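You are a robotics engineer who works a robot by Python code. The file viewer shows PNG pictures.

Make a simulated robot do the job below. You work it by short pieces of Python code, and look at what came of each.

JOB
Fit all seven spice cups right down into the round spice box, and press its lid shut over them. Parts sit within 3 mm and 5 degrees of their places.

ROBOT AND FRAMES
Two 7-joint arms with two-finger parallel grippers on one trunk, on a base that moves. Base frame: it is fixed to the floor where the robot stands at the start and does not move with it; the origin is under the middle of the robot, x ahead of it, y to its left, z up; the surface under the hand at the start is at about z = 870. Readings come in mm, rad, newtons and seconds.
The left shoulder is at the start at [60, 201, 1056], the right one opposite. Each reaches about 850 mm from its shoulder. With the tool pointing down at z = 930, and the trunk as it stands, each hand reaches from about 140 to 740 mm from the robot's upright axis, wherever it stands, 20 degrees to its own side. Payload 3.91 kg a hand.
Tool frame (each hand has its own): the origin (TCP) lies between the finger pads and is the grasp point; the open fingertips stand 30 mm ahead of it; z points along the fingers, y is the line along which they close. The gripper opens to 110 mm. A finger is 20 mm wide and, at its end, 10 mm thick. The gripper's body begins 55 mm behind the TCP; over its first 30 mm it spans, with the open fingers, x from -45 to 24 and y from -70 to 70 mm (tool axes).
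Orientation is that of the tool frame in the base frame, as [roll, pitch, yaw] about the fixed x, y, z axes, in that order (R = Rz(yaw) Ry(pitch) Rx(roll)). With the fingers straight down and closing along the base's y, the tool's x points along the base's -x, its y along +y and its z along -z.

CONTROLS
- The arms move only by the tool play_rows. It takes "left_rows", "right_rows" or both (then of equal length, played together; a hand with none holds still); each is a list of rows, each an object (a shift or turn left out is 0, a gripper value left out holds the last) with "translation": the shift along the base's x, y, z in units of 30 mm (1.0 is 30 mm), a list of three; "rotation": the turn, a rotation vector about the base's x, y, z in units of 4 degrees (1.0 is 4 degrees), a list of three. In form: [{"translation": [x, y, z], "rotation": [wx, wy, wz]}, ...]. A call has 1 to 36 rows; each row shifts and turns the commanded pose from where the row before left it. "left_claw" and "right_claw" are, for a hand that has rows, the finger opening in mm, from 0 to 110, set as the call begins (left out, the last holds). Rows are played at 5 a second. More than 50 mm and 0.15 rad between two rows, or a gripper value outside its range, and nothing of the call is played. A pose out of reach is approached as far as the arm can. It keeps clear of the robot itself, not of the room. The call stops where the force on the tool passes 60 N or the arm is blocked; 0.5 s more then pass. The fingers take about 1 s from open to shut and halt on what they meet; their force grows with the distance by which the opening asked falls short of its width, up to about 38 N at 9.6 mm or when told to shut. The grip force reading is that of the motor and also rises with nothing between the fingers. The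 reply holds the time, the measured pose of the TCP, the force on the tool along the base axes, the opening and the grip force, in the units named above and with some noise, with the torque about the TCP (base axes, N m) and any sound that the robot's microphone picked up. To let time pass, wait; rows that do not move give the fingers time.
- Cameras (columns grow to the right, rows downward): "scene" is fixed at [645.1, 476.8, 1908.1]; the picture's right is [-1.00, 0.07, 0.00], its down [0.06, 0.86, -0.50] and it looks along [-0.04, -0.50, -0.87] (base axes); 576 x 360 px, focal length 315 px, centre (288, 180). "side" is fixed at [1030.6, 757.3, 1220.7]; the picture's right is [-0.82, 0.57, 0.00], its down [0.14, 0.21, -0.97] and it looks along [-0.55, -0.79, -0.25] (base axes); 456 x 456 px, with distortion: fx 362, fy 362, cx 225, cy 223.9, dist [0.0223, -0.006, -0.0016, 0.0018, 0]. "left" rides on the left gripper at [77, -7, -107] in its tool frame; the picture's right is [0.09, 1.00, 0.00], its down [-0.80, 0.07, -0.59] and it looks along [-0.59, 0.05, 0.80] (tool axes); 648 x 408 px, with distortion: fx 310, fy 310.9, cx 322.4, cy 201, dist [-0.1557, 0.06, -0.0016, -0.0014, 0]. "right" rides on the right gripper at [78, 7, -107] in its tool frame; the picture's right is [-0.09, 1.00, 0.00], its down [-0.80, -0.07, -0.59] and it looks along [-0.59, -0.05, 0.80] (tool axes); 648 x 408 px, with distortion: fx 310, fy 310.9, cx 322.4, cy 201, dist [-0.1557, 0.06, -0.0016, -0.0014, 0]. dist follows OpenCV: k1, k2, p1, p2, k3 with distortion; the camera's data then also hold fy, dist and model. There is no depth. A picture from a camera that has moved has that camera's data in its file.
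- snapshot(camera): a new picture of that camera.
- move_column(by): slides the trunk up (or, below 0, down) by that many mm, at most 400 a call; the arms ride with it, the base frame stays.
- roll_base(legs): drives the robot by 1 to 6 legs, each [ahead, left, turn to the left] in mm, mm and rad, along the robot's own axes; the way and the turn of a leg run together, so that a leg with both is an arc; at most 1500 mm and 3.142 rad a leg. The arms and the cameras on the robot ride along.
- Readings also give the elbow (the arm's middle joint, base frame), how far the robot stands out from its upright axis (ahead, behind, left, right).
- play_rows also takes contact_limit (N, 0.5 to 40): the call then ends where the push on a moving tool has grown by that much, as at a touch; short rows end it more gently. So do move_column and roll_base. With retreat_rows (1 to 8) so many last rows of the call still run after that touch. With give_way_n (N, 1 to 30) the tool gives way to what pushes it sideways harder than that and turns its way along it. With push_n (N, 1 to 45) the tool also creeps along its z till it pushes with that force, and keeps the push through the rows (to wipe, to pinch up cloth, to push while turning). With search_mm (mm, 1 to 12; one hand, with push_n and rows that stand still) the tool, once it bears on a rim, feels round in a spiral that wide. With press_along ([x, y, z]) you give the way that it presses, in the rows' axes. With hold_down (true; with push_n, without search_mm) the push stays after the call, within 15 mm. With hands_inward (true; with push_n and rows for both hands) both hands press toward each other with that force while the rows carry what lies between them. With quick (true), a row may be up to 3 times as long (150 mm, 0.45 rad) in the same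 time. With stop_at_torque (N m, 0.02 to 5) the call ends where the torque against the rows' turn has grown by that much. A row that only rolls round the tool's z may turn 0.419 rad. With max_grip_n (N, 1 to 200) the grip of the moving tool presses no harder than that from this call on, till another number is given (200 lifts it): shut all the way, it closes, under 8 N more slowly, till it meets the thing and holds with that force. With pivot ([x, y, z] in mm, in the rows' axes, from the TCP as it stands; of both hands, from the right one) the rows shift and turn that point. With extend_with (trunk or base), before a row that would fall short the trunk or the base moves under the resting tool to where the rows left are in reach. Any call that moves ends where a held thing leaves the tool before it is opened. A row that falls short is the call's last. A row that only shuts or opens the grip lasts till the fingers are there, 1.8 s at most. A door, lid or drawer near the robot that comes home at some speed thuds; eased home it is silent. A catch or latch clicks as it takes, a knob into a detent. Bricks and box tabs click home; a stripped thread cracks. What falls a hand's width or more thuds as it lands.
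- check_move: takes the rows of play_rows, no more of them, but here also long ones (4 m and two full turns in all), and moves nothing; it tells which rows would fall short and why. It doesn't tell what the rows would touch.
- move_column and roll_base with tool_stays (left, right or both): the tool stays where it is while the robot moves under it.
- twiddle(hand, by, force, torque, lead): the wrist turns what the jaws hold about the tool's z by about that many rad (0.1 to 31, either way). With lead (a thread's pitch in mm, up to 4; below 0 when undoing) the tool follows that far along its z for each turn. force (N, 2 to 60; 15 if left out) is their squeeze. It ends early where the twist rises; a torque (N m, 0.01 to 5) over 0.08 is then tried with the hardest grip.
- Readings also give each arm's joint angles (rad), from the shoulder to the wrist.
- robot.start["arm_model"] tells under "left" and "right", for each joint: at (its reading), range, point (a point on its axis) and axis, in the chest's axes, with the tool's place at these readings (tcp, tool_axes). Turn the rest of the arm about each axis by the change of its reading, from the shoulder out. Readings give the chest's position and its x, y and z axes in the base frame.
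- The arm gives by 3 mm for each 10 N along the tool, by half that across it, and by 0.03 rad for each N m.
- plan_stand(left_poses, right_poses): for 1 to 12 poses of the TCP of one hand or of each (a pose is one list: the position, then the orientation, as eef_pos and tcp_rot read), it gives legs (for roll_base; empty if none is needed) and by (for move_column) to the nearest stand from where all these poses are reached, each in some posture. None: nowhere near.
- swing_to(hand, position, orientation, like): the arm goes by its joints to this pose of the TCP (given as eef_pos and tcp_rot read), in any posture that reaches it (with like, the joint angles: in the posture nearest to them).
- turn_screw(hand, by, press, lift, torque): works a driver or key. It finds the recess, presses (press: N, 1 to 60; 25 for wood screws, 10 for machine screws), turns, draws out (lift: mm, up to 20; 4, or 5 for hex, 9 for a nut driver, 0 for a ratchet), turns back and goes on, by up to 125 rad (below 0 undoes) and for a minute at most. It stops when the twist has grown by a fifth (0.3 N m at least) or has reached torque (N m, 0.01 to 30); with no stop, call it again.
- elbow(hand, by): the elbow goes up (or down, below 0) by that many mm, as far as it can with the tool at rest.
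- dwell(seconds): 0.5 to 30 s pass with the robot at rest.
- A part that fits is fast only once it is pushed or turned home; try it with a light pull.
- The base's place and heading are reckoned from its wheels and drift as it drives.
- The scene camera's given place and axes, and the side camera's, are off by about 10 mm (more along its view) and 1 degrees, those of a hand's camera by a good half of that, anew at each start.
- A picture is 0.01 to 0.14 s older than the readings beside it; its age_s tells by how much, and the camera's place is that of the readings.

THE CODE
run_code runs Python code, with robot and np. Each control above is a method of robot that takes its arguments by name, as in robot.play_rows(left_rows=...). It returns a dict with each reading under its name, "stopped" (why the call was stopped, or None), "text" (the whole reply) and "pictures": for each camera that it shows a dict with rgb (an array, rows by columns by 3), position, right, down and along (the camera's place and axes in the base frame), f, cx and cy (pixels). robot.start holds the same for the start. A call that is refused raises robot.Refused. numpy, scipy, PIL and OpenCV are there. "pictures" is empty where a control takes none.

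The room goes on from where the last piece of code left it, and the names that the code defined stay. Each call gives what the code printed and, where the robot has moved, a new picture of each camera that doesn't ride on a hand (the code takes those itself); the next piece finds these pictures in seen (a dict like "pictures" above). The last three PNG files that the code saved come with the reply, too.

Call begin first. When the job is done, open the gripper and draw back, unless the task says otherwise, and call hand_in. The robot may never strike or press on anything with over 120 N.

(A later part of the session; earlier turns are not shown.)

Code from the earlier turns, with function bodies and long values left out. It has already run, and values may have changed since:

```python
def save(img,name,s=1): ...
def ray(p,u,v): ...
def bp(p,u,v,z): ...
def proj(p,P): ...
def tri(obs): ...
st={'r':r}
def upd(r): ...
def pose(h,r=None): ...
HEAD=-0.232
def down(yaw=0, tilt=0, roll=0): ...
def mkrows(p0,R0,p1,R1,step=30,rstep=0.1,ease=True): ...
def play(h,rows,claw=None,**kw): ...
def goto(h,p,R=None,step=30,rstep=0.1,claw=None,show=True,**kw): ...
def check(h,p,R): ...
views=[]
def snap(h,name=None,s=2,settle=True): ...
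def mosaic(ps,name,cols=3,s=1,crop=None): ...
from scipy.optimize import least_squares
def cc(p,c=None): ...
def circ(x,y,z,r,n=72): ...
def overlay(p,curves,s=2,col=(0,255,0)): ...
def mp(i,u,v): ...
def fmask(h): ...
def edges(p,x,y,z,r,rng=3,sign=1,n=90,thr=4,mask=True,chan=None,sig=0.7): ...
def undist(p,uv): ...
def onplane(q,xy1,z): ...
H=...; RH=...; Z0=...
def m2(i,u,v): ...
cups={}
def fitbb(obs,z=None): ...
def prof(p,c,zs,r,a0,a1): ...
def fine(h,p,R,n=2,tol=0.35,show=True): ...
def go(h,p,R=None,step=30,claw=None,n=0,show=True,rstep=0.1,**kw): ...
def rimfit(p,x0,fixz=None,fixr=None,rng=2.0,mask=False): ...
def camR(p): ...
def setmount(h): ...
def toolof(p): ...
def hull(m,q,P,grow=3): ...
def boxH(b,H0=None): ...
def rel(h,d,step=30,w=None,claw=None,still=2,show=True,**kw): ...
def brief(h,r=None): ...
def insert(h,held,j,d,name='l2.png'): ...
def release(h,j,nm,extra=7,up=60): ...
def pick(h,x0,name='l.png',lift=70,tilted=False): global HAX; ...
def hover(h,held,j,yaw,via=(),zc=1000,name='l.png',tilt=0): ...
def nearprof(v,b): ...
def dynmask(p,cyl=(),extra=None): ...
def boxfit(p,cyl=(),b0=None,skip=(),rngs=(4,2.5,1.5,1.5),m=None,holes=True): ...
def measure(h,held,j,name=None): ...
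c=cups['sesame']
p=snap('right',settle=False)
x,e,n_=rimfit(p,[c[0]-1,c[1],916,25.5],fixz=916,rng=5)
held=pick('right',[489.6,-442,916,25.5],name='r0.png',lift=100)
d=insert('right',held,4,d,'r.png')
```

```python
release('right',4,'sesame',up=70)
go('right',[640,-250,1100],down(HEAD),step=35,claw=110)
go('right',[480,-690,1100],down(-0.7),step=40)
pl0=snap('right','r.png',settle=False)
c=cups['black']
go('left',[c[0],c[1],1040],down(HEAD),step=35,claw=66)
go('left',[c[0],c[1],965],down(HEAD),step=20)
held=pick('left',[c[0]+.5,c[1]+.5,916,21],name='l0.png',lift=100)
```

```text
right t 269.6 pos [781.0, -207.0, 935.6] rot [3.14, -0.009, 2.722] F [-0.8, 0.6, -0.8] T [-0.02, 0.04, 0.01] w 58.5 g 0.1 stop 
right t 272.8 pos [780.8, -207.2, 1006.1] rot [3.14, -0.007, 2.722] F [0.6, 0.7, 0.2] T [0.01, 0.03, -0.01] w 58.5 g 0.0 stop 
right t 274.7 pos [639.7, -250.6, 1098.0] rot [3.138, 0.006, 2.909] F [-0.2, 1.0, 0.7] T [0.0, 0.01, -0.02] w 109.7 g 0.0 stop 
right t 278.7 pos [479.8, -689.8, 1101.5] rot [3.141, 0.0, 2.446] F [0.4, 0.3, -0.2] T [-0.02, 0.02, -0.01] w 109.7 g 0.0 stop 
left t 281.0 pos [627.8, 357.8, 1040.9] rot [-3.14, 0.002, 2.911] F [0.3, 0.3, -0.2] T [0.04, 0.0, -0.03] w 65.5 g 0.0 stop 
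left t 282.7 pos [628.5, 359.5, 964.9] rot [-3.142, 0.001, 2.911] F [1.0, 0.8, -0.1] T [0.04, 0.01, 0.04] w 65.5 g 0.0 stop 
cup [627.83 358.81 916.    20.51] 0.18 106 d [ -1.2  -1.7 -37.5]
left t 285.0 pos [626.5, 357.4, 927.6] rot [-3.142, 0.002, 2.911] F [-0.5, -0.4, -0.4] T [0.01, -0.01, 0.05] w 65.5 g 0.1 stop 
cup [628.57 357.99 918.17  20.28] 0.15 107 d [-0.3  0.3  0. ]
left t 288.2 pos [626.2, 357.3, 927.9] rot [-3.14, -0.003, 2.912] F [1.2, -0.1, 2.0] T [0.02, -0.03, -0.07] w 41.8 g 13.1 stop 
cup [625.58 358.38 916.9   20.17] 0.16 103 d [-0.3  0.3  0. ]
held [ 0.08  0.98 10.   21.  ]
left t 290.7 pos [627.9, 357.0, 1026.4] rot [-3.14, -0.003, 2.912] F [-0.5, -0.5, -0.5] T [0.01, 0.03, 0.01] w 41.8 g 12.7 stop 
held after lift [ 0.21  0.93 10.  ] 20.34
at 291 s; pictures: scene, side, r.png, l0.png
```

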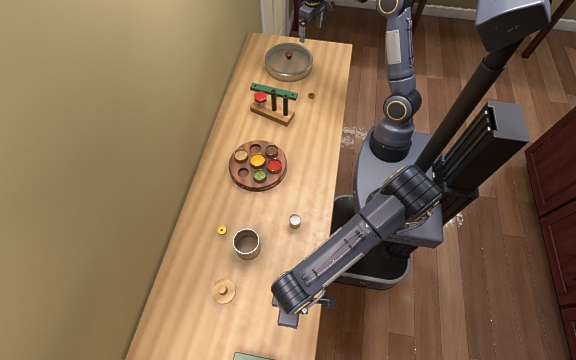

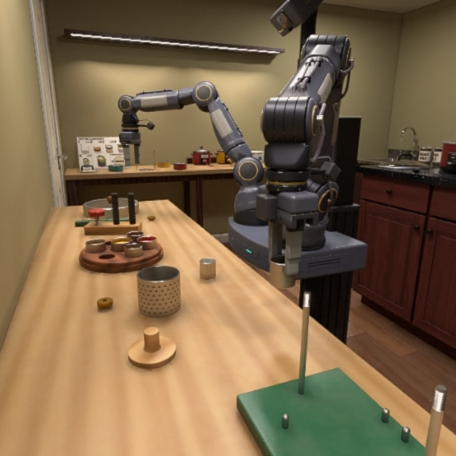

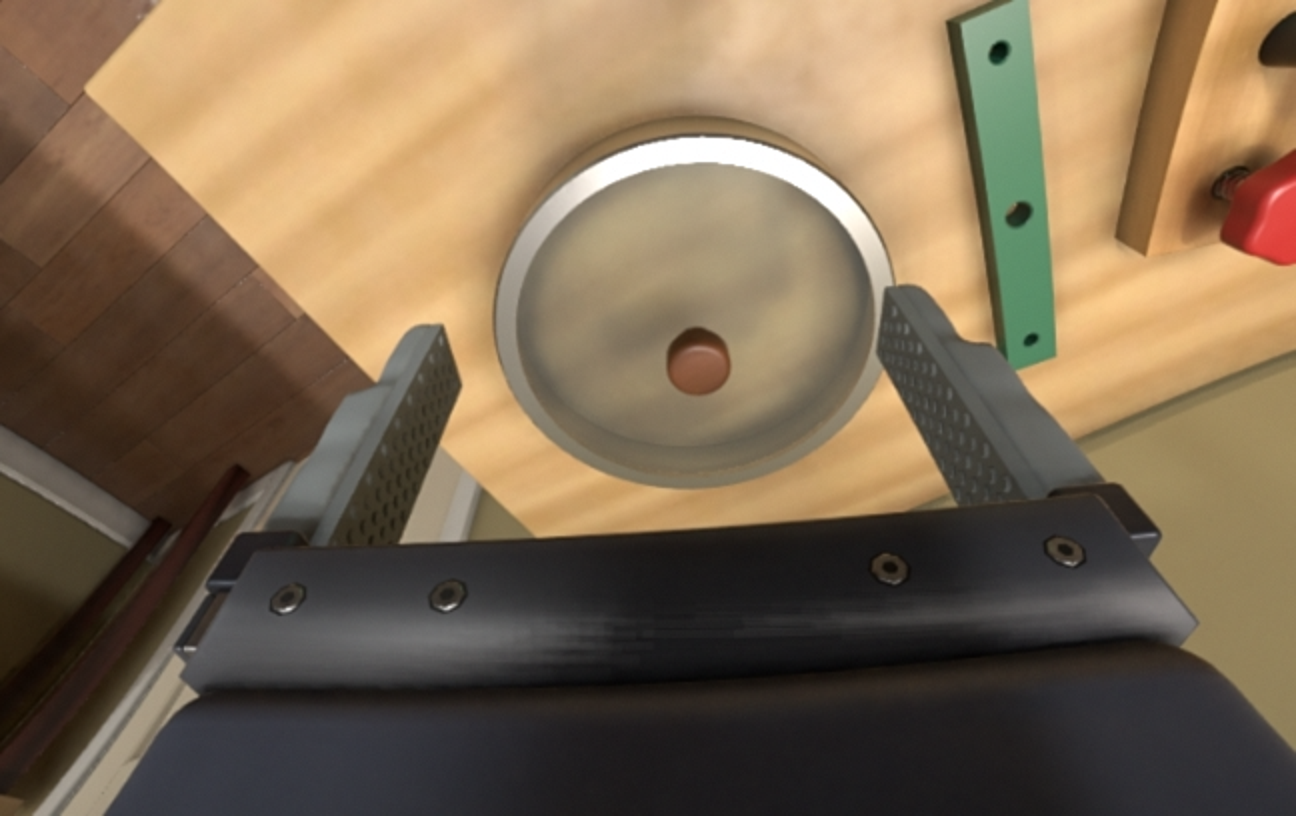

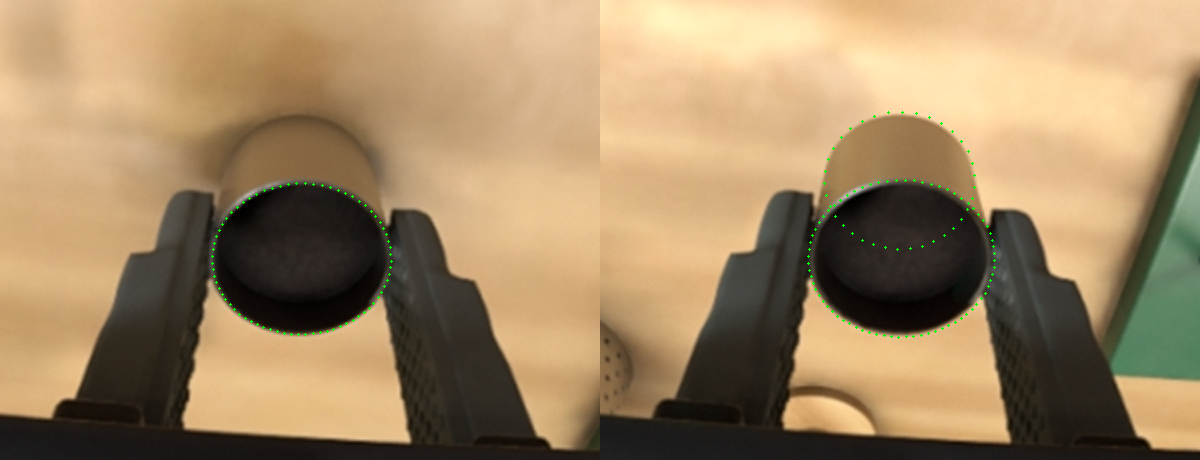

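```python
d=hover('left',held,5,np.radians(96),via=[([620,80,1025],0.3),([680,-120,1015],1.2)],zc=1005,name='l.png'); print(boxfit.info)
```

```text
left t 299.4 pos [726.2, -247.9, 1004.6] rot [3.137, 0.0, -1.465] F [0.5, -0.5, -0.9] T [0.04, 0.0, -0.02] w 41.8 g 13.1 stop 
box [ 0.042 -0.393  1.376  0.004] 0.08 166 move by [  0.88  -0.28 -28.18] axis [-0.0039  0.0011 -1.    ]
left t 303.6 pos [725.7, -248.6, 959.4] rot [3.137, 0.0, -1.465] F [-0.2, 0.1, -0.3] T [-0.01, -0.02, 0.0] w 41.8 g 12.8 stop 
box [-1.053  0.075  1.074  0.005] 0.09 185 move by [ 0.44  0.52 -5.2 ] axis [-0.0054  0.001  -1.    ]
box [-5.000e-03 -1.585e+00  9.880e-01  1.000e-03] 0.08 186 move by [-0.89 -0.38 -5.43] axis [-5.3e-03 -9.0e-04 -1.0e+00]
box [ 0.75  -0.277 -0.369  0.003] 0.08 190 move by [ 0.63 -0.17 -5.38] axis [-5.2e-03  2.0e-04 -1.0e+00]
[(5, 0, 41, 0.01), (0, 2.2, 34, -0.03), (0, 11.3, 17, -0.14), (0, 24, 43, 0.09), (0, 11.8, 36, 0.01), (0, 2.0, 17, -0.06)]
at 305 s; pictures: scene, side, l.png
```

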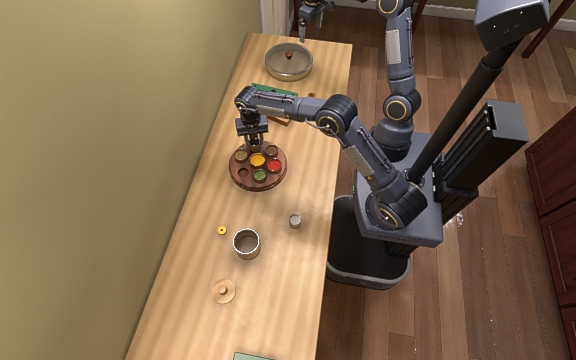

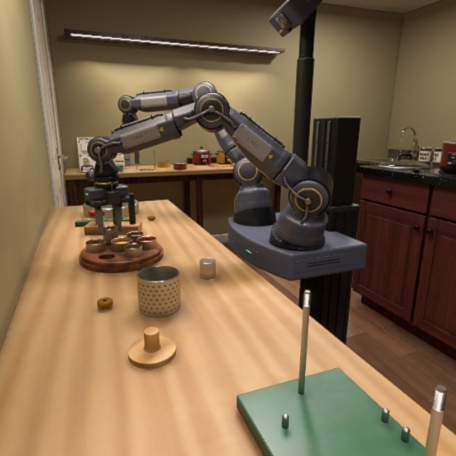

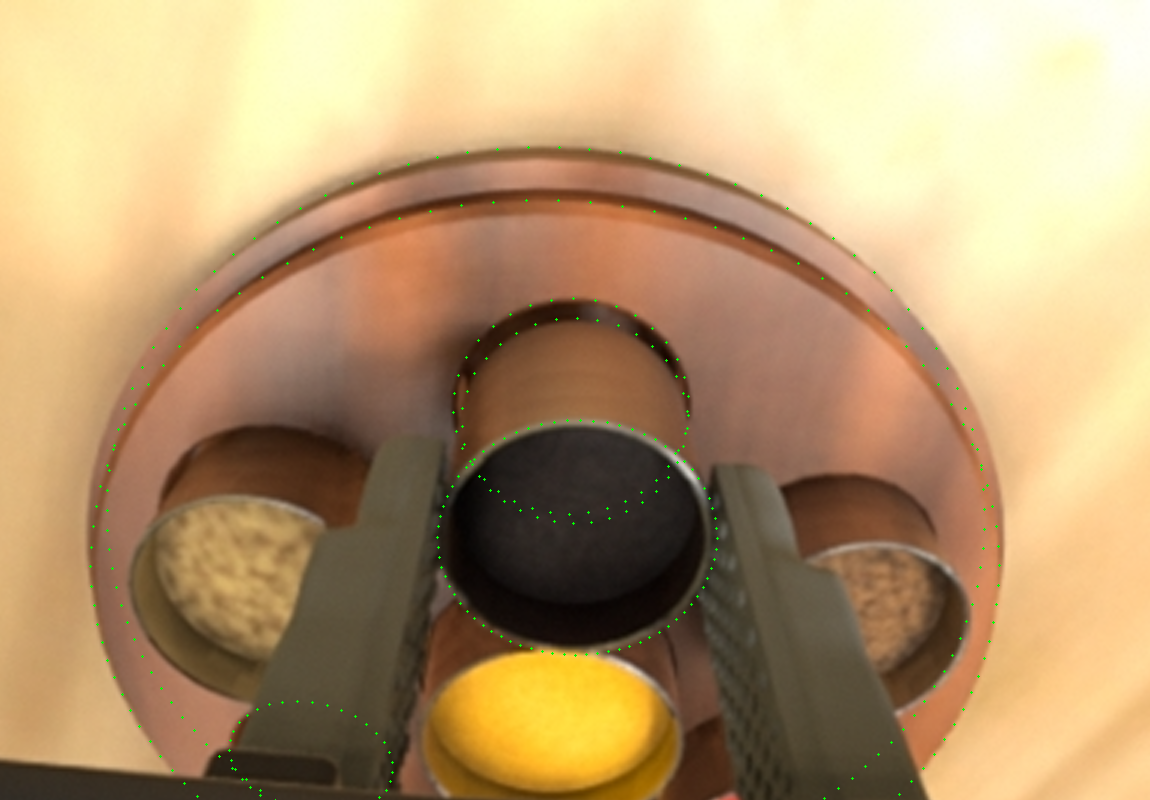

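```python
d=insert('left',held,5,d,'l.png')
```

```text
left t 307.4 pos [726.3, -248.1, 943.3] rot [3.137, 0.0, -1.465] F [0.0, 0.4, -0.7] T [0.0, 0.03, 0.0] w 41.8 g 12.7 stop 
left t 309.9 pos [727.2, -247.8, 937.0] rot [3.137, 0.0, -1.465] F [0.8, -0.1, -0.4] T [0.05, -0.01, 0.01] w 41.8 g 12.7 stop stopped in row 10 (left hand): the force on the tool changed by as much as was asked; the 
box [ 0.382  0.394  1.151 -0.   ] 0.08 150 move by [-0.17  0.47 16.19] axis [-4.7e-03 -3.0e-04 -1.0e+00]
at 310 s; pictures: scene, side, l.png
```

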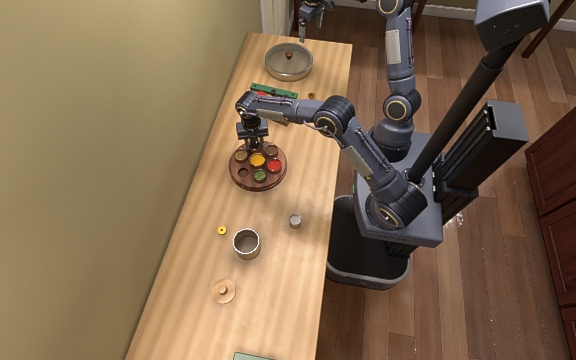

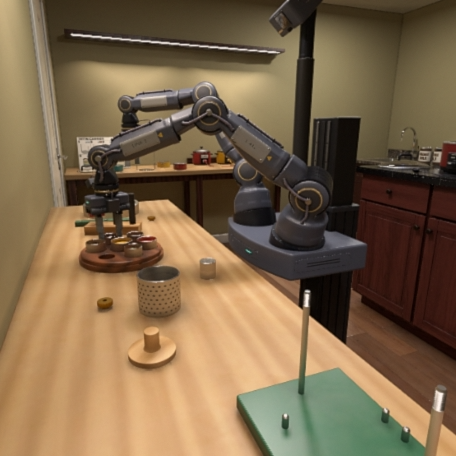

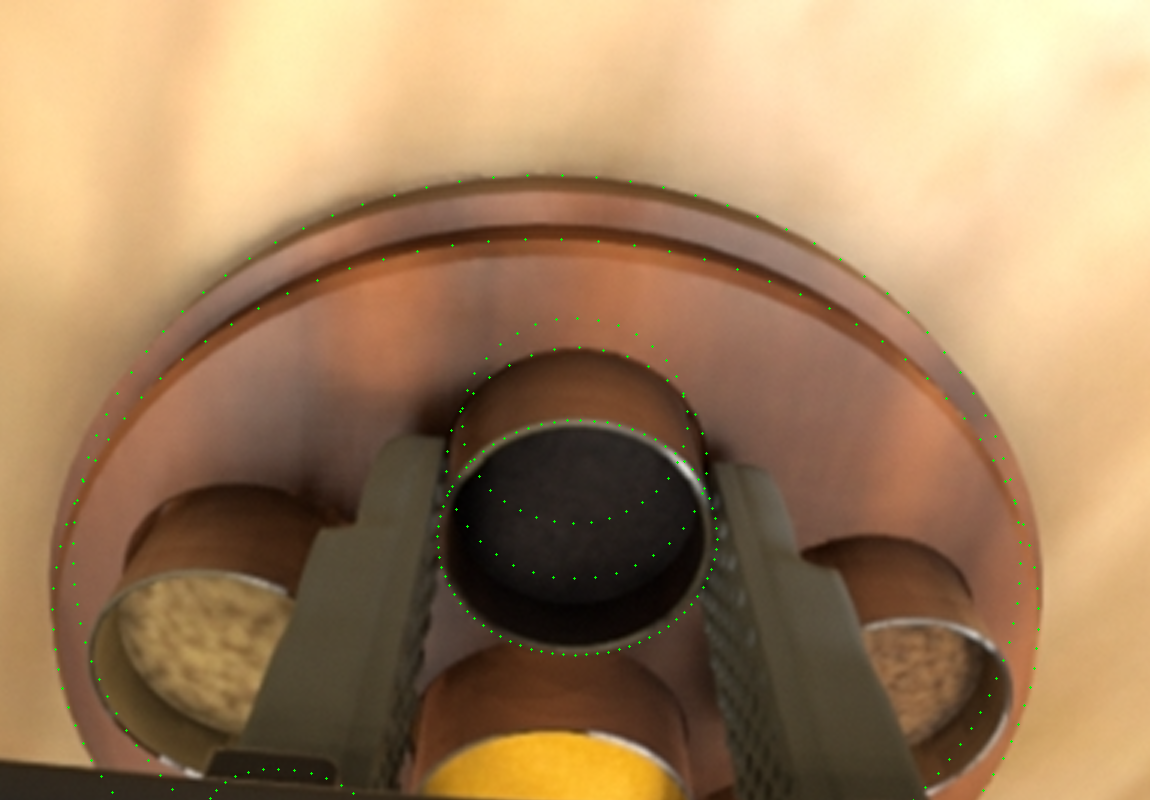

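```python
release('left',5,'black',up=80)
c=cups['white']
go('left',[c[0]+2,c[1],1015],down(HEAD),step=30,claw=64)
go('left',[c[0]+2,c[1],965],down(HEAD),step=20)
p=snap('left',settle=False); x,e,n_=rimfit(p,[c[0]+2,c[1]+1,916,19.5],fixz=916,rng=5); print(x,e,n_)
held=pick('left',np.r_[x[:3],19.5],name='l0.png',lift=85)
assert abs(st['r']['left_width']-39)<1.2
d=hover('left',held,3,np.radians(-144),via=[([690,-70,1008],-1.6)],zc=1000,name='l.png'); print(boxfit.info)
```

```text
left t 311.5 pos [726.9, -247.3, 936.6] rot [3.137, 0.005, -1.464] F [0.4, -0.4, -0.1] T [-0.01, -0.01, 0.0] w 48.7 g 0.0 stop 
left t 314.9 pos [725.9, -248.6, 1018.8] rot [3.137, 0.003, -1.464] F [-0.3, 0.1, -0.4] T [-0.01, -0.02, 0.01] w 48.7 g 0.0 stop 
left t 319.8 pos [594.5, 62.6, 1013.9] rot [3.139, -0.003, 2.909] F [0.2, -0.3, 0.5] T [0.01, 0.03, -0.03] w 63.9 g 0.0 stop 
left t 321.6 pos [592.6, 61.6, 964.4] rot [-3.136, -0.003, 2.911] F [0.0, -0.8, -0.1] T [0.03, 0.01, 0.0] w 63.9 g 0.1 stop 
[593.98312798  65.74169813 916.00001961  18.90763186] 0.2506161085973133 100
cup [594.69  66.53 916.    19.36] 0.26 110 d [  0.7   3.9 -38.7]
left t 324.6 pos [592.6, 65.3, 926.4] rot [-3.136, -0.003, 2.911] F [0.2, 1.1, 0.4] T [0.04, 0.04, -0.06] w 63.9 g 0.1 stop 
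cup [593.58  65.95 916.37  19.12] 0.16 110 d [-0.6 -0.3  0. ]
left t 328.0 pos [594.0, 65.7, 925.6] rot [-3.139, -0.005, 2.912] F [1.1, -0.7, 2.1] T [-0.04, 0.01, 0.03] w 39.4 g 14.1 stop 
cup [594.21  66.63 916.12  19.03] 0.1 117 d [-0.7  0.1  0. ]
held [ 0.4   0.72 10.   19.5 ]
left t 330.3 pos [593.7, 64.0, 1010.9] rot [-3.139, -0.003, 2.911] F [-1.2, 0.3, -0.4] T [-0.03, 0.0, 0.0] w 39.4 g 14.1 stop 
held after lift [ 0.39  0.67 10.  ] 18.99
left t 336.9 pos [770.7, -142.7, 1000.5] rot [3.141, -0.002, 0.627] F [0.4, 0.2, -0.7] T [-0.04, 0.01, 0.01] w 39.4 g 14.1 stop 
box [1.204e+00 4.100e-02 2.869e+00 2.000e-03] 0.15 165 move by [  1.27   1.28 -29.12] axis [ 1.e-04  1.e-04 -1.e+00]
left t 340.9 pos [771.3, -141.3, 960.0] rot [3.141, -0.002, 0.628] F [-0.1, -0.3, -0.5] T [-0.01, 0.02, -0.01] w 39.4 g 13.9 stop 
box [1.869 0.291 2.174 0.003] 0.1 177 move by [ 0.27  0.4  -5.45] axis [ 8.e-04  8.e-04 -1.e+00]
[(3, 0, 37, -0.02), (0, 2.2, 30, -0.07), (0, 11.3, 14, -0.11), (0, 24, 41, 0.12), (0, 11.8, 32, 0.02), (0, 2.0, 21, -0.03)]
at 341 s; pictures: scene, side, l0.png, l.png
```

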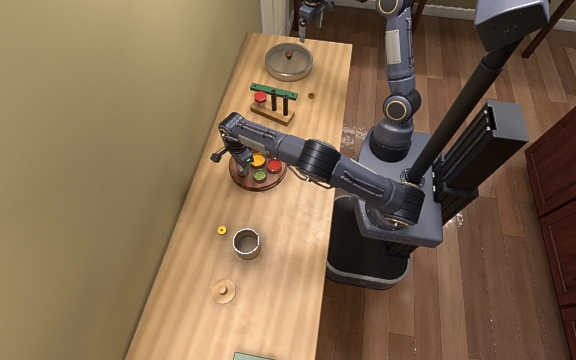

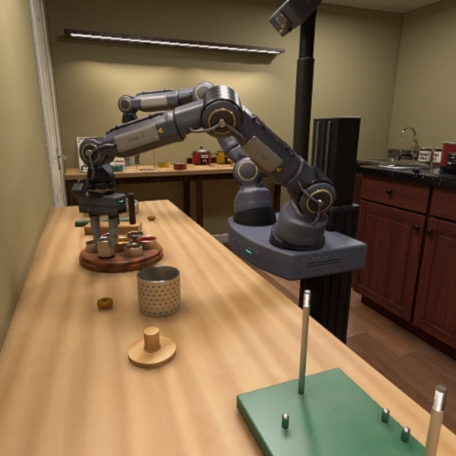

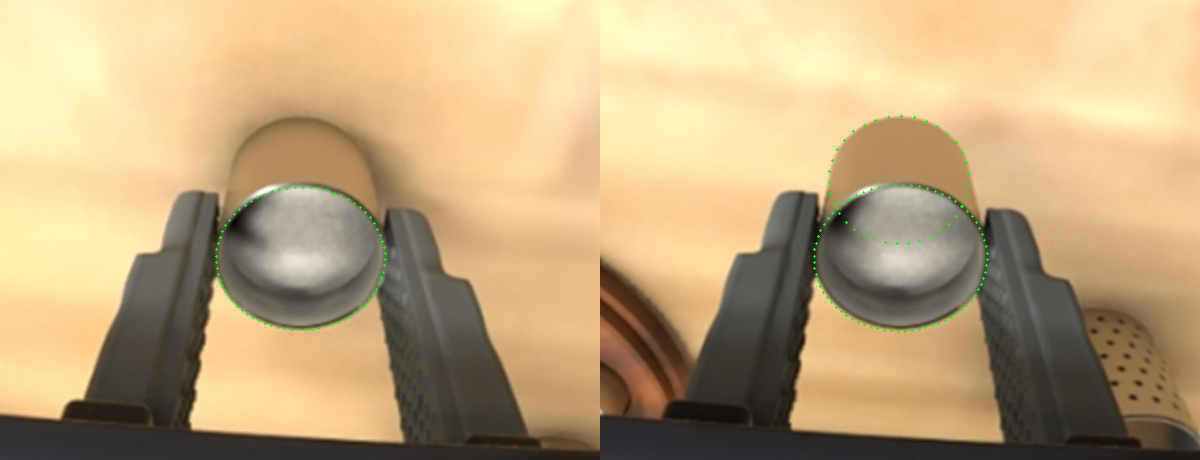

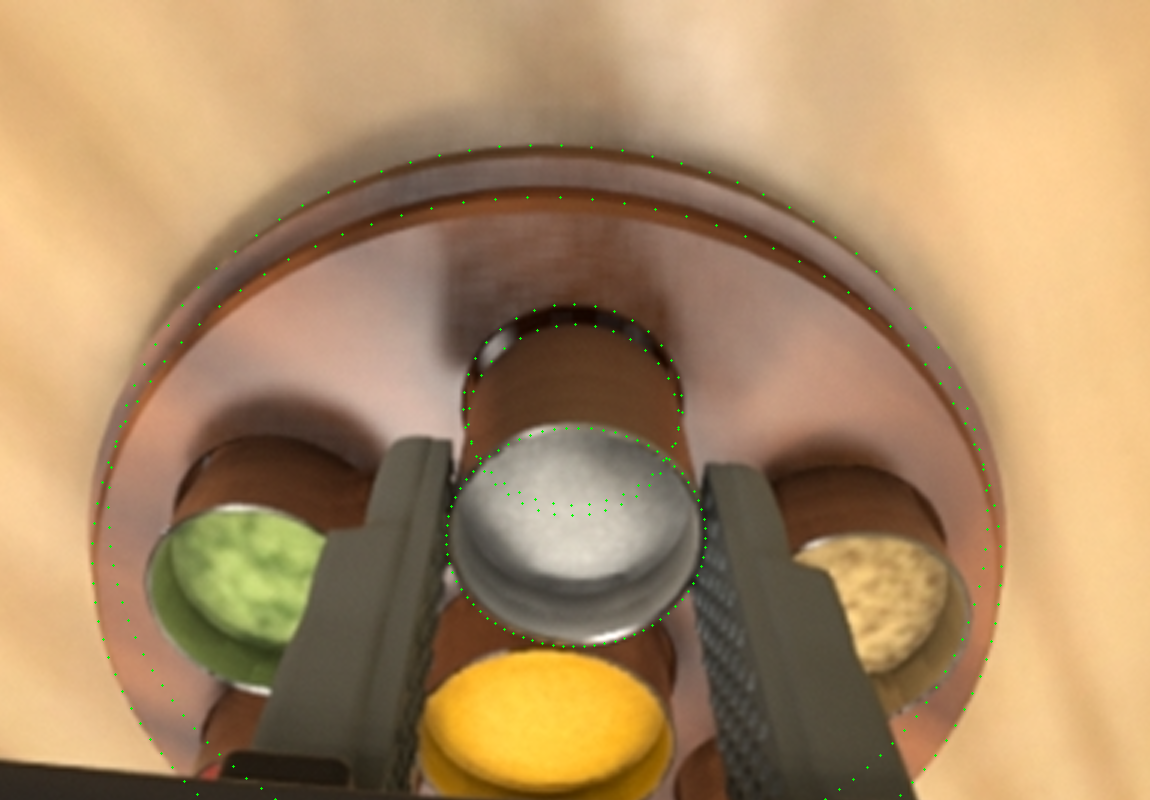

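```python
d=insert('left',held,3,d,'l.png')
assert d[2]>14.5
release('left',3,'white',up=70)
i2=len(views)
for dy,d_,z,tl in [(-2.28,40,995,0),(-1.1,45,995,0),(0,45,995,0),(1.2,45,995,0)]:
    y=HEAD+dy
    go('left',[H[0,0]-d_*np.cos(y),H[0,1]-d_*np.sin(y),z],down(y,tl),claw=110,show=False); snap('left',settle=False)
ims=[]
for v in views[i2:]:
    b,e,n_=boxfit(v); Hh=boxH(b); print(b.round(2),e)
    ims.append(overlay(v,[circ(*Hh[j],Z0+b[2]+23.5,RH[j]-1.5,30) for j in range(7)]))
mosaic(ims,'m.png',2,1,(0,580,240,1060))
```

```text
left t 343.3 pos [772.0, -140.4, 941.7] rot [3.141, -0.002, 0.628] F [-0.6, -0.7, -0.2] T [0.01, 0.0, -0.03] w 39.4 g 14.4 stop 
left t 345.9 pos [771.5, -141.6, 936.8] rot [3.141, -0.002, 0.628] F [0.4, 0.3, 0.3] T [0.04, 0.01, 0.0] w 39.4 g 14.0 stop stopped in row 10 (left hand): the force on the tool changed by as much as was asked; the 
box [0.721 0.179 2.195 0.   ] 0.26 62 move by [-1.1  -1.53 18.76] axis [-0.      0.0015 -1.    ]
left t 347.6 pos [772.3, -138.9, 935.8] rot [3.135, 0.004, 0.629] F [0.0, -0.3, -0.2] T [0.05, 0.01, -0.01] w 46.4 g 0.1 stop 
left t 350.8 pos [772.2, -140.2, 1007.2] rot [3.135, 0.004, 0.627] F [-0.7, 0.8, -0.4] T [0.03, 0.0, 0.0] w 46.4 g 0.0 stop 
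[-0.19 -0.58  1.5   0.  ] 0.07562877377608856
[1.53 1.24 1.51 0.  ] 0.06788821981460558
[0.44 0.78 1.75 0.  ] 0.05145571295768292
[-0.67  0.16  2.34  0.  ] 0.04654987467678495
at 362 s; pictures: scene, side, l.png, m.png
```

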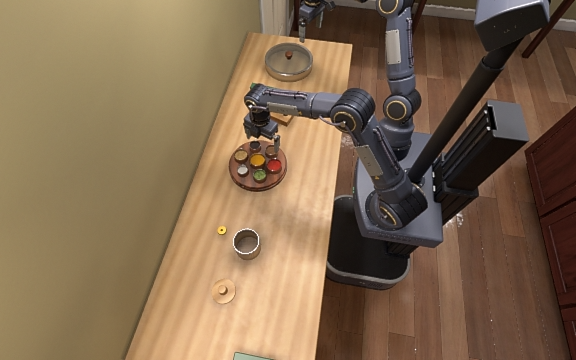

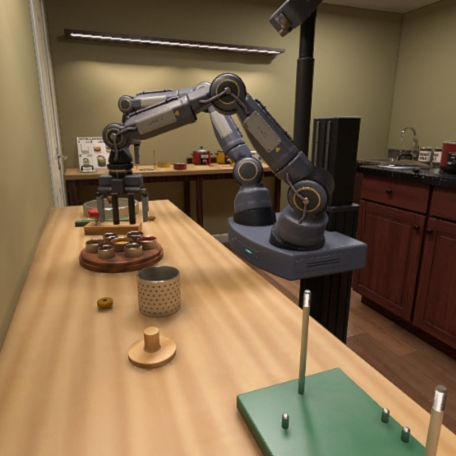

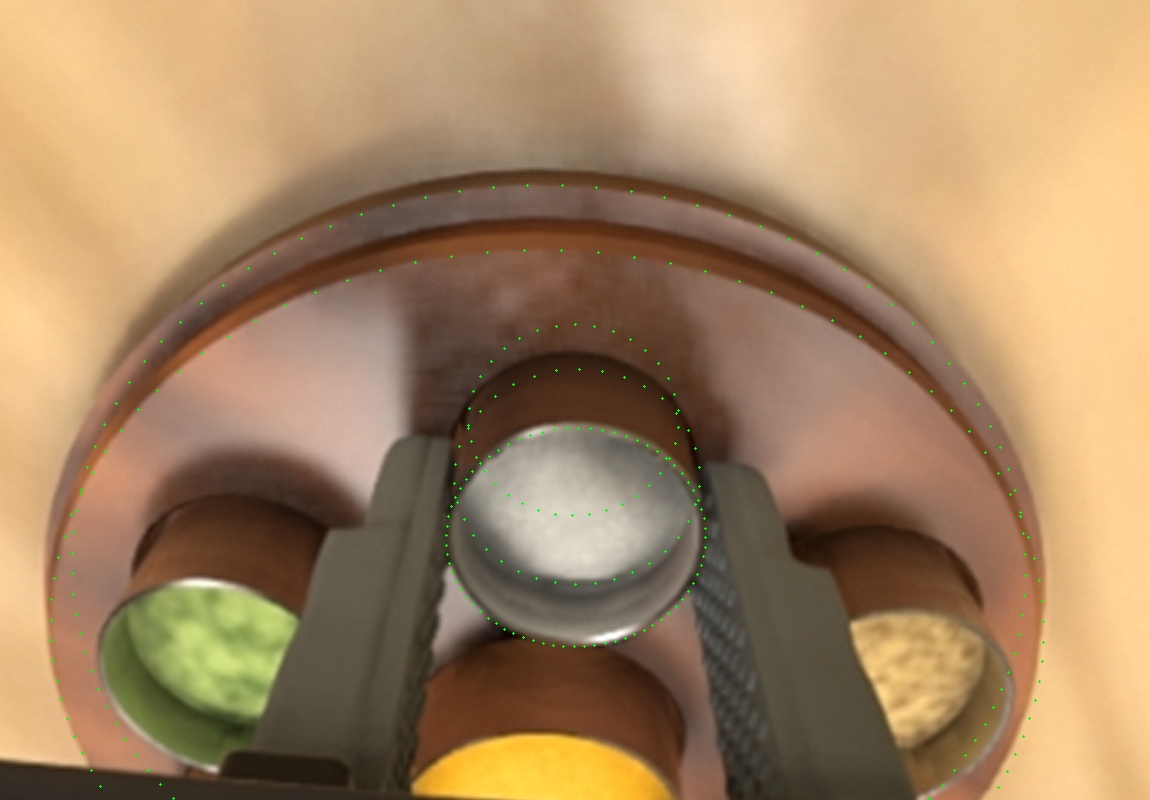

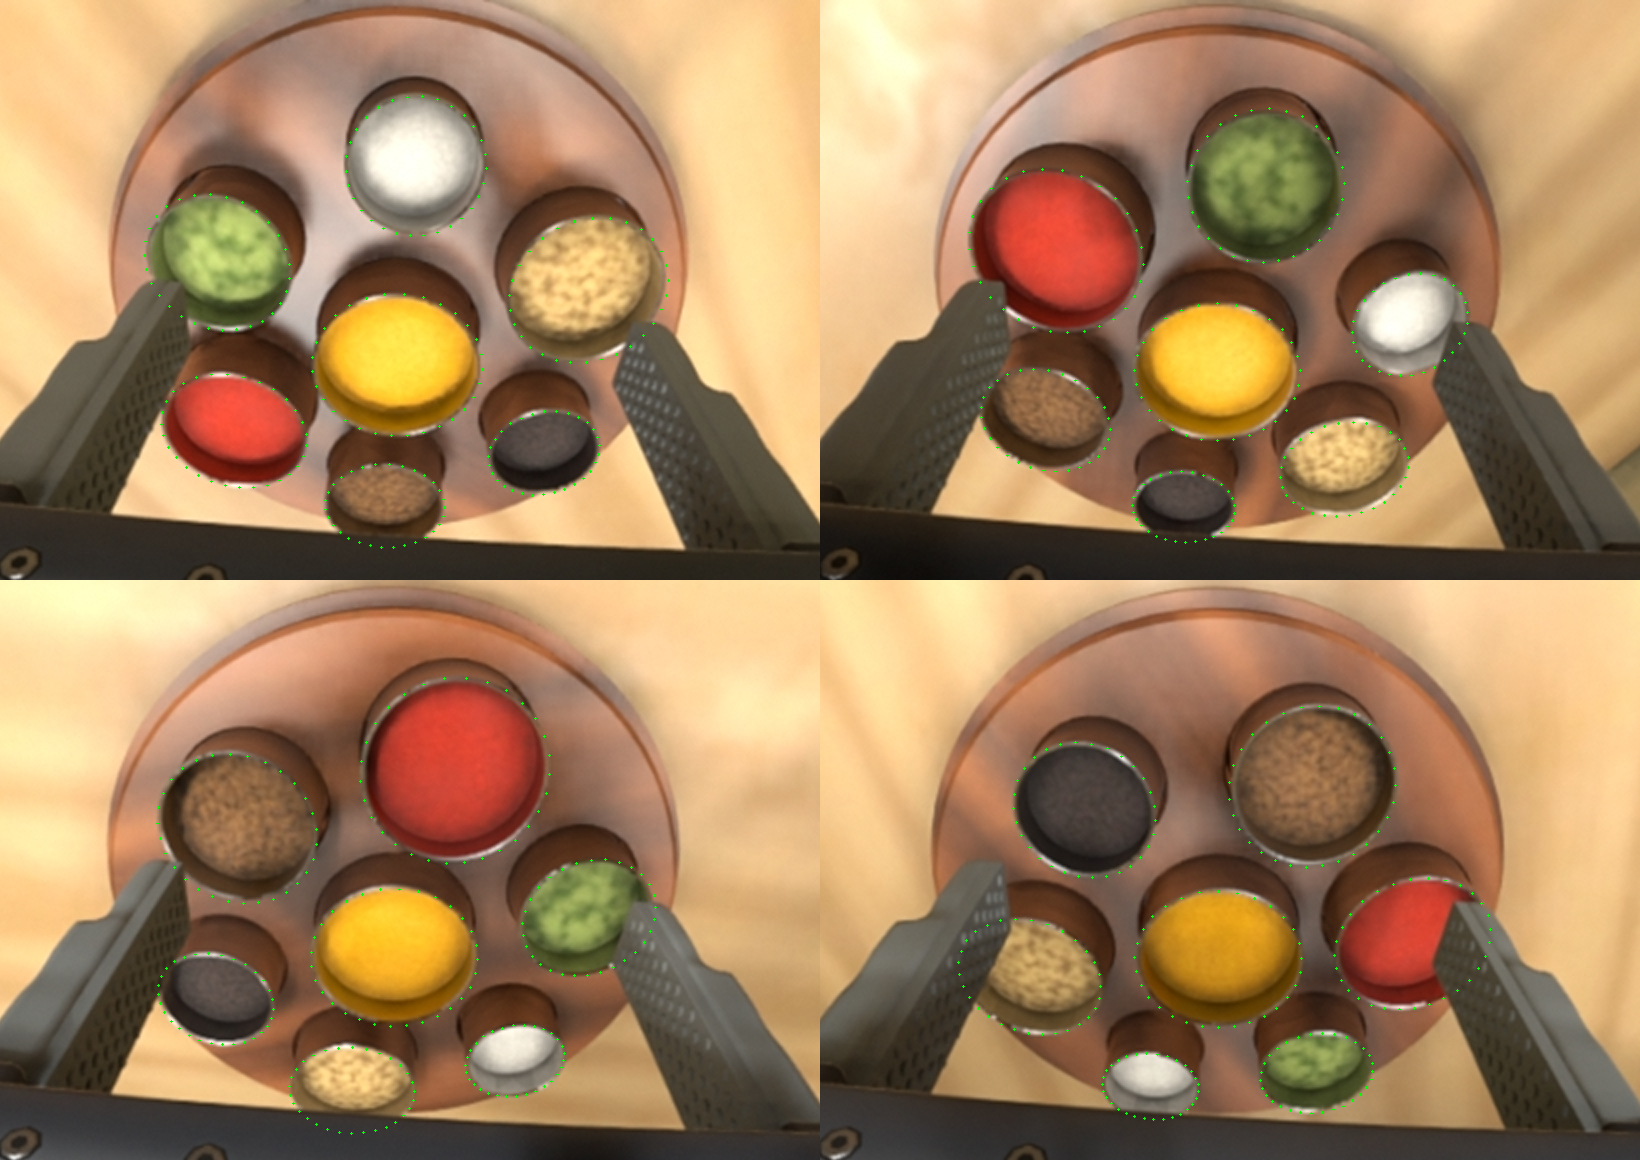

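```python
go('left',[600,120,1060],down(HEAD),step=35)
x,f=fitbb([(pl0,np.array([495,134,897,489])/2-.25)],z=922); print(x,f); LC=x[:2].copy()
i3=len(views)
for y,d_,z in [(-0.85,45,1030),(0.2,45,1020),(1.3,40,1020),(-1.9,45,1020),(-0.85,95,1000)]:
    go('right',[LC[0]-d_*np.cos(y),LC[1]-d_*np.sin(y),z],down(y)); snap('right',settle=False)
mosaic(views[i3:],'m.png',2,1.6,(0,290,80,580))
```

```text
left t 365.5 pos [599.6, 119.5, 1061.4] rot [-3.139, -0.005, 2.908] F [-0.3, -0.2, 0.2] T [0.01, 0.0, 0.03] w 110.1 g 0.0 stop 
[ 561.22447778 -743.15115909  922.          109.26923789] [-1.58276149e-01  1.54270294e-01  1.62140417e-01 -2.18103108e-01
 -7.95807864e-12]
right t 367.3 pos [532.8, -709.8, 1030.3] rot [-3.14, 0.0, 2.294] F [-0.6, 0.1, 0.8] T [0.0, -0.02, 0.03] w 109.7 g 0.0 stop 
right t 370.3 pos [517.6, -751.0, 1020.0] rot [3.138, -0.006, -2.946] F [0.2, 0.1, -0.1] T [-0.01, 0.01, 0.0] w 109.7 g 0.1 stop 
right t 373.6 pos [550.0, -782.2, 1020.3] rot [3.138, 0.005, -1.836] F [-0.1, 0.5, 0.5] T [-0.01, 0.0, -0.01] w 109.7 g 0.0 stop 
right t 377.1 pos [558.4, -750.2, 1019.9] rot [-3.135, 0.013, -0.657] F [-0.1, 0.9, -0.2] T [0.01, 0.03, 0.0] w 109.7 g 0.1 stop 
    ['right hand out of reach, approached as far as the arm can: row 14 (row 14: joint 7 at its end (1 is at the shoulder); short by 3.0 mm and 0.105 rad)']
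right t 377.6 pos [557.6, -751.1, 1019.3] rot [-3.129, 0.006, -0.646] F [-0.1, 0.8, 0.1] T [-0.02, 0.02, 0.0] w 109.7 g 0.0 stop 
    ['right hand out of reach, approached as far as the arm can: row 2 (row 2: joint 7 at its end (1 is at the shoulder); short by 1.0 mm and 0.07 rad)']
at 378 s; pictures: scene, side, m.png
```

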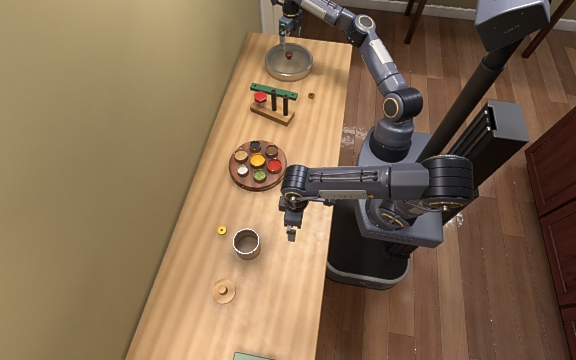

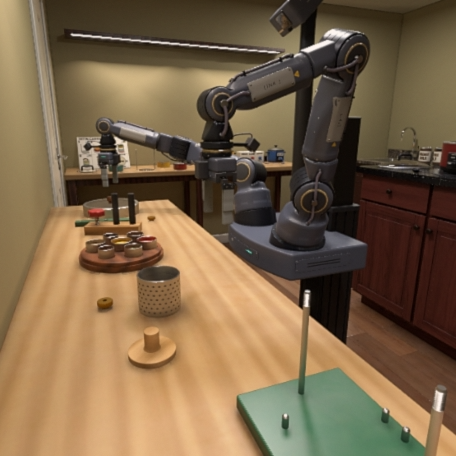

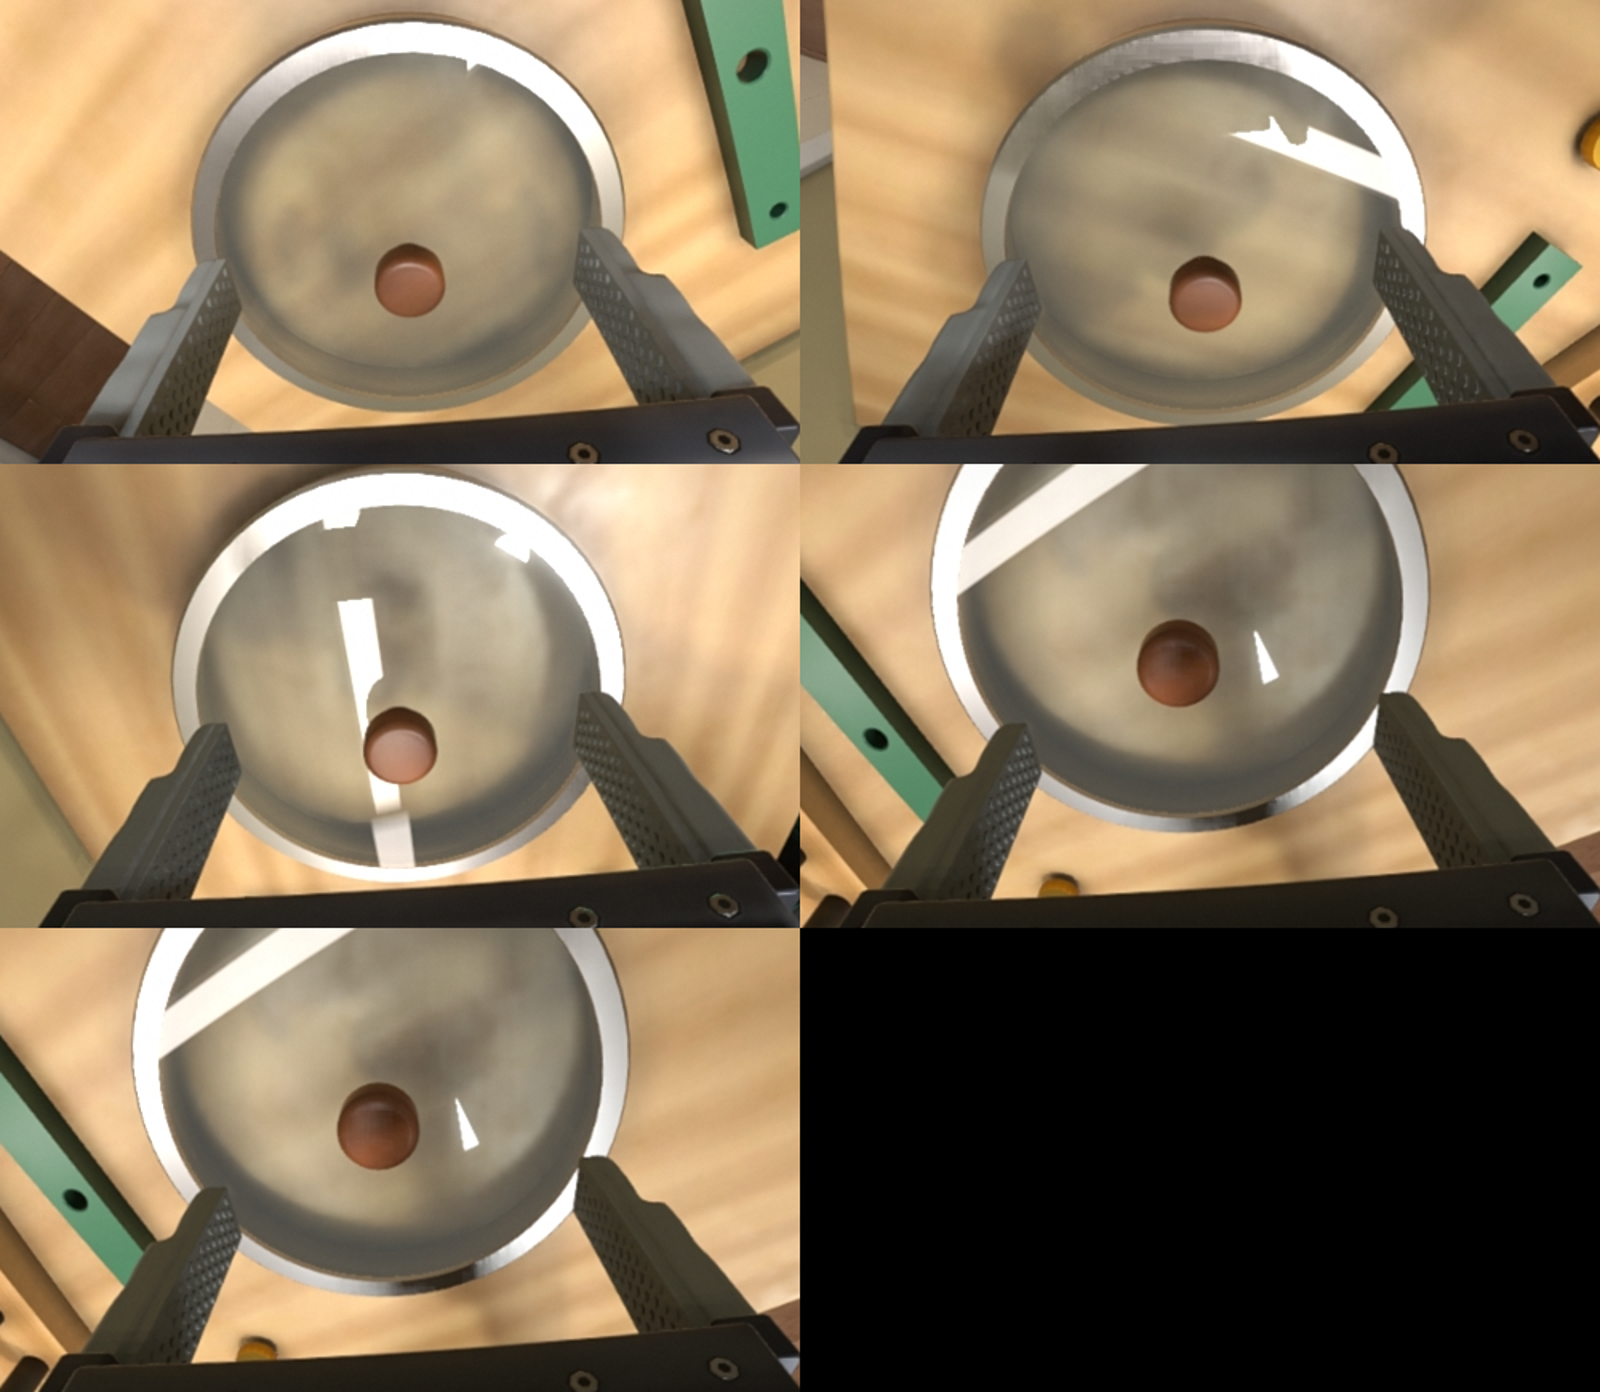

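```python
go('right',[545,-750,1030],down(0.8))
y=-0.85; go('right',[LC[0]-100*np.cos(y),LC[1]-100*np.sin(y),1000],down(y)); pk_=snap('right',settle=False)
VL=[pl0]+views[i3:i3+4]+[pk_]
def multifit(V,x0,sign,rngs=(4,2.5,1.5),chan=None,thr=6,arc=None,n=180):
    x=np.array(x0,float); pv=np.zeros((len(V),2))
    for rng in rngs:
        E=[]
        for i,v in enumerate(V):
            e=edges(v,x[0]+pv[i,0],x[1]+pv[i,1],x[2],x[3],rng,sign,n=n,thr=thr,mask=dynmask(v),chan=chan)
            E.append(undist(v,e) if len(e) else np.zeros((0,3)))
        qs=[cc(v) for v in V]
        def res(z):
            pv=z[4:].reshape(-1,2)
            return np.r_[np.concatenate([np.linalg.norm(onplane(q,xy,z[2])[:,:2]-z[:2]-pv[i],axis=1)-z[3] for i,(q,xy) in enumerate(zip(qs,E))]),z[4:]*1.0]
        s=least_squares(res,np.r_[x,pv.ravel()],loss='soft_l1',f_scale=0.4); x=s.x[:4]; pv=s.x[4:].reshape(-1,2)
    print(x.round(2),np.median(abs(s.fun)).round(2),[len(e) for e in E],pv.round(1).tolist()); return x
lo=multifit(VL,[*LC,922,109.3],1,chan=[1,0,-0.7],thr=5)
li=multifit(VL,[*LC,922,97],0)
print(tri([(cc(views[i3+k]),*( (80+(u+.5)/1.6-.5-500*(k%2)), (v+.5)/1.6-.5-290*(k//2))) for k,(u,v) in enumerate([(409,287),(1205,301),(400,752),(1178,668)])]))
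save(overlay(pk_,[circ(*lo,120),circ(*li,120)],3)[200:850,450:1500],'r.png',1.4)
```

```text
right t 381.9 pos [544.1, -748.7, 1029.4] rot [3.135, -0.001, -2.343] F [-0.1, 0.9, 0.0] T [0.0, -0.01, -0.01] w 109.7 g 0.0 stop 
right t 386.2 pos [496.3, -667.3, 999.3] rot [-3.14, -0.006, 2.303] F [0.4, -0.4, -0.1] T [0.0, 0.02, 0.01] w 109.7 g 0.1 stop 
[ 564.35 -744.78  914.1   112.67] 0.13 [159, 143, 116, 96, 106, 38] [[-0.3, -1.4], [1.2, -2.5], [1.6, 0.9], [-0.9, 3.8], [-4.2, 2.3], [0.3, -1.1]]
[ 563.89 -744.96  916.81   99.26] 0.12 [125, 112, 87, 136, 109, 37] [[-0.1, -1.2], [1.2, -2.1], [1.3, 0.3], [-0.6, 3.4], [-3.5, 2.1], [0.1, -0.3]]
(array([ 562.33527452, -744.62643734,  944.76538848]), [array([-0.7, -0.8]), array([-0.1,  0.7]), array([-0.3,  0.1]), array([-0.1, -0. ])])
at 386 s; pictures: scene, side, r.png
```

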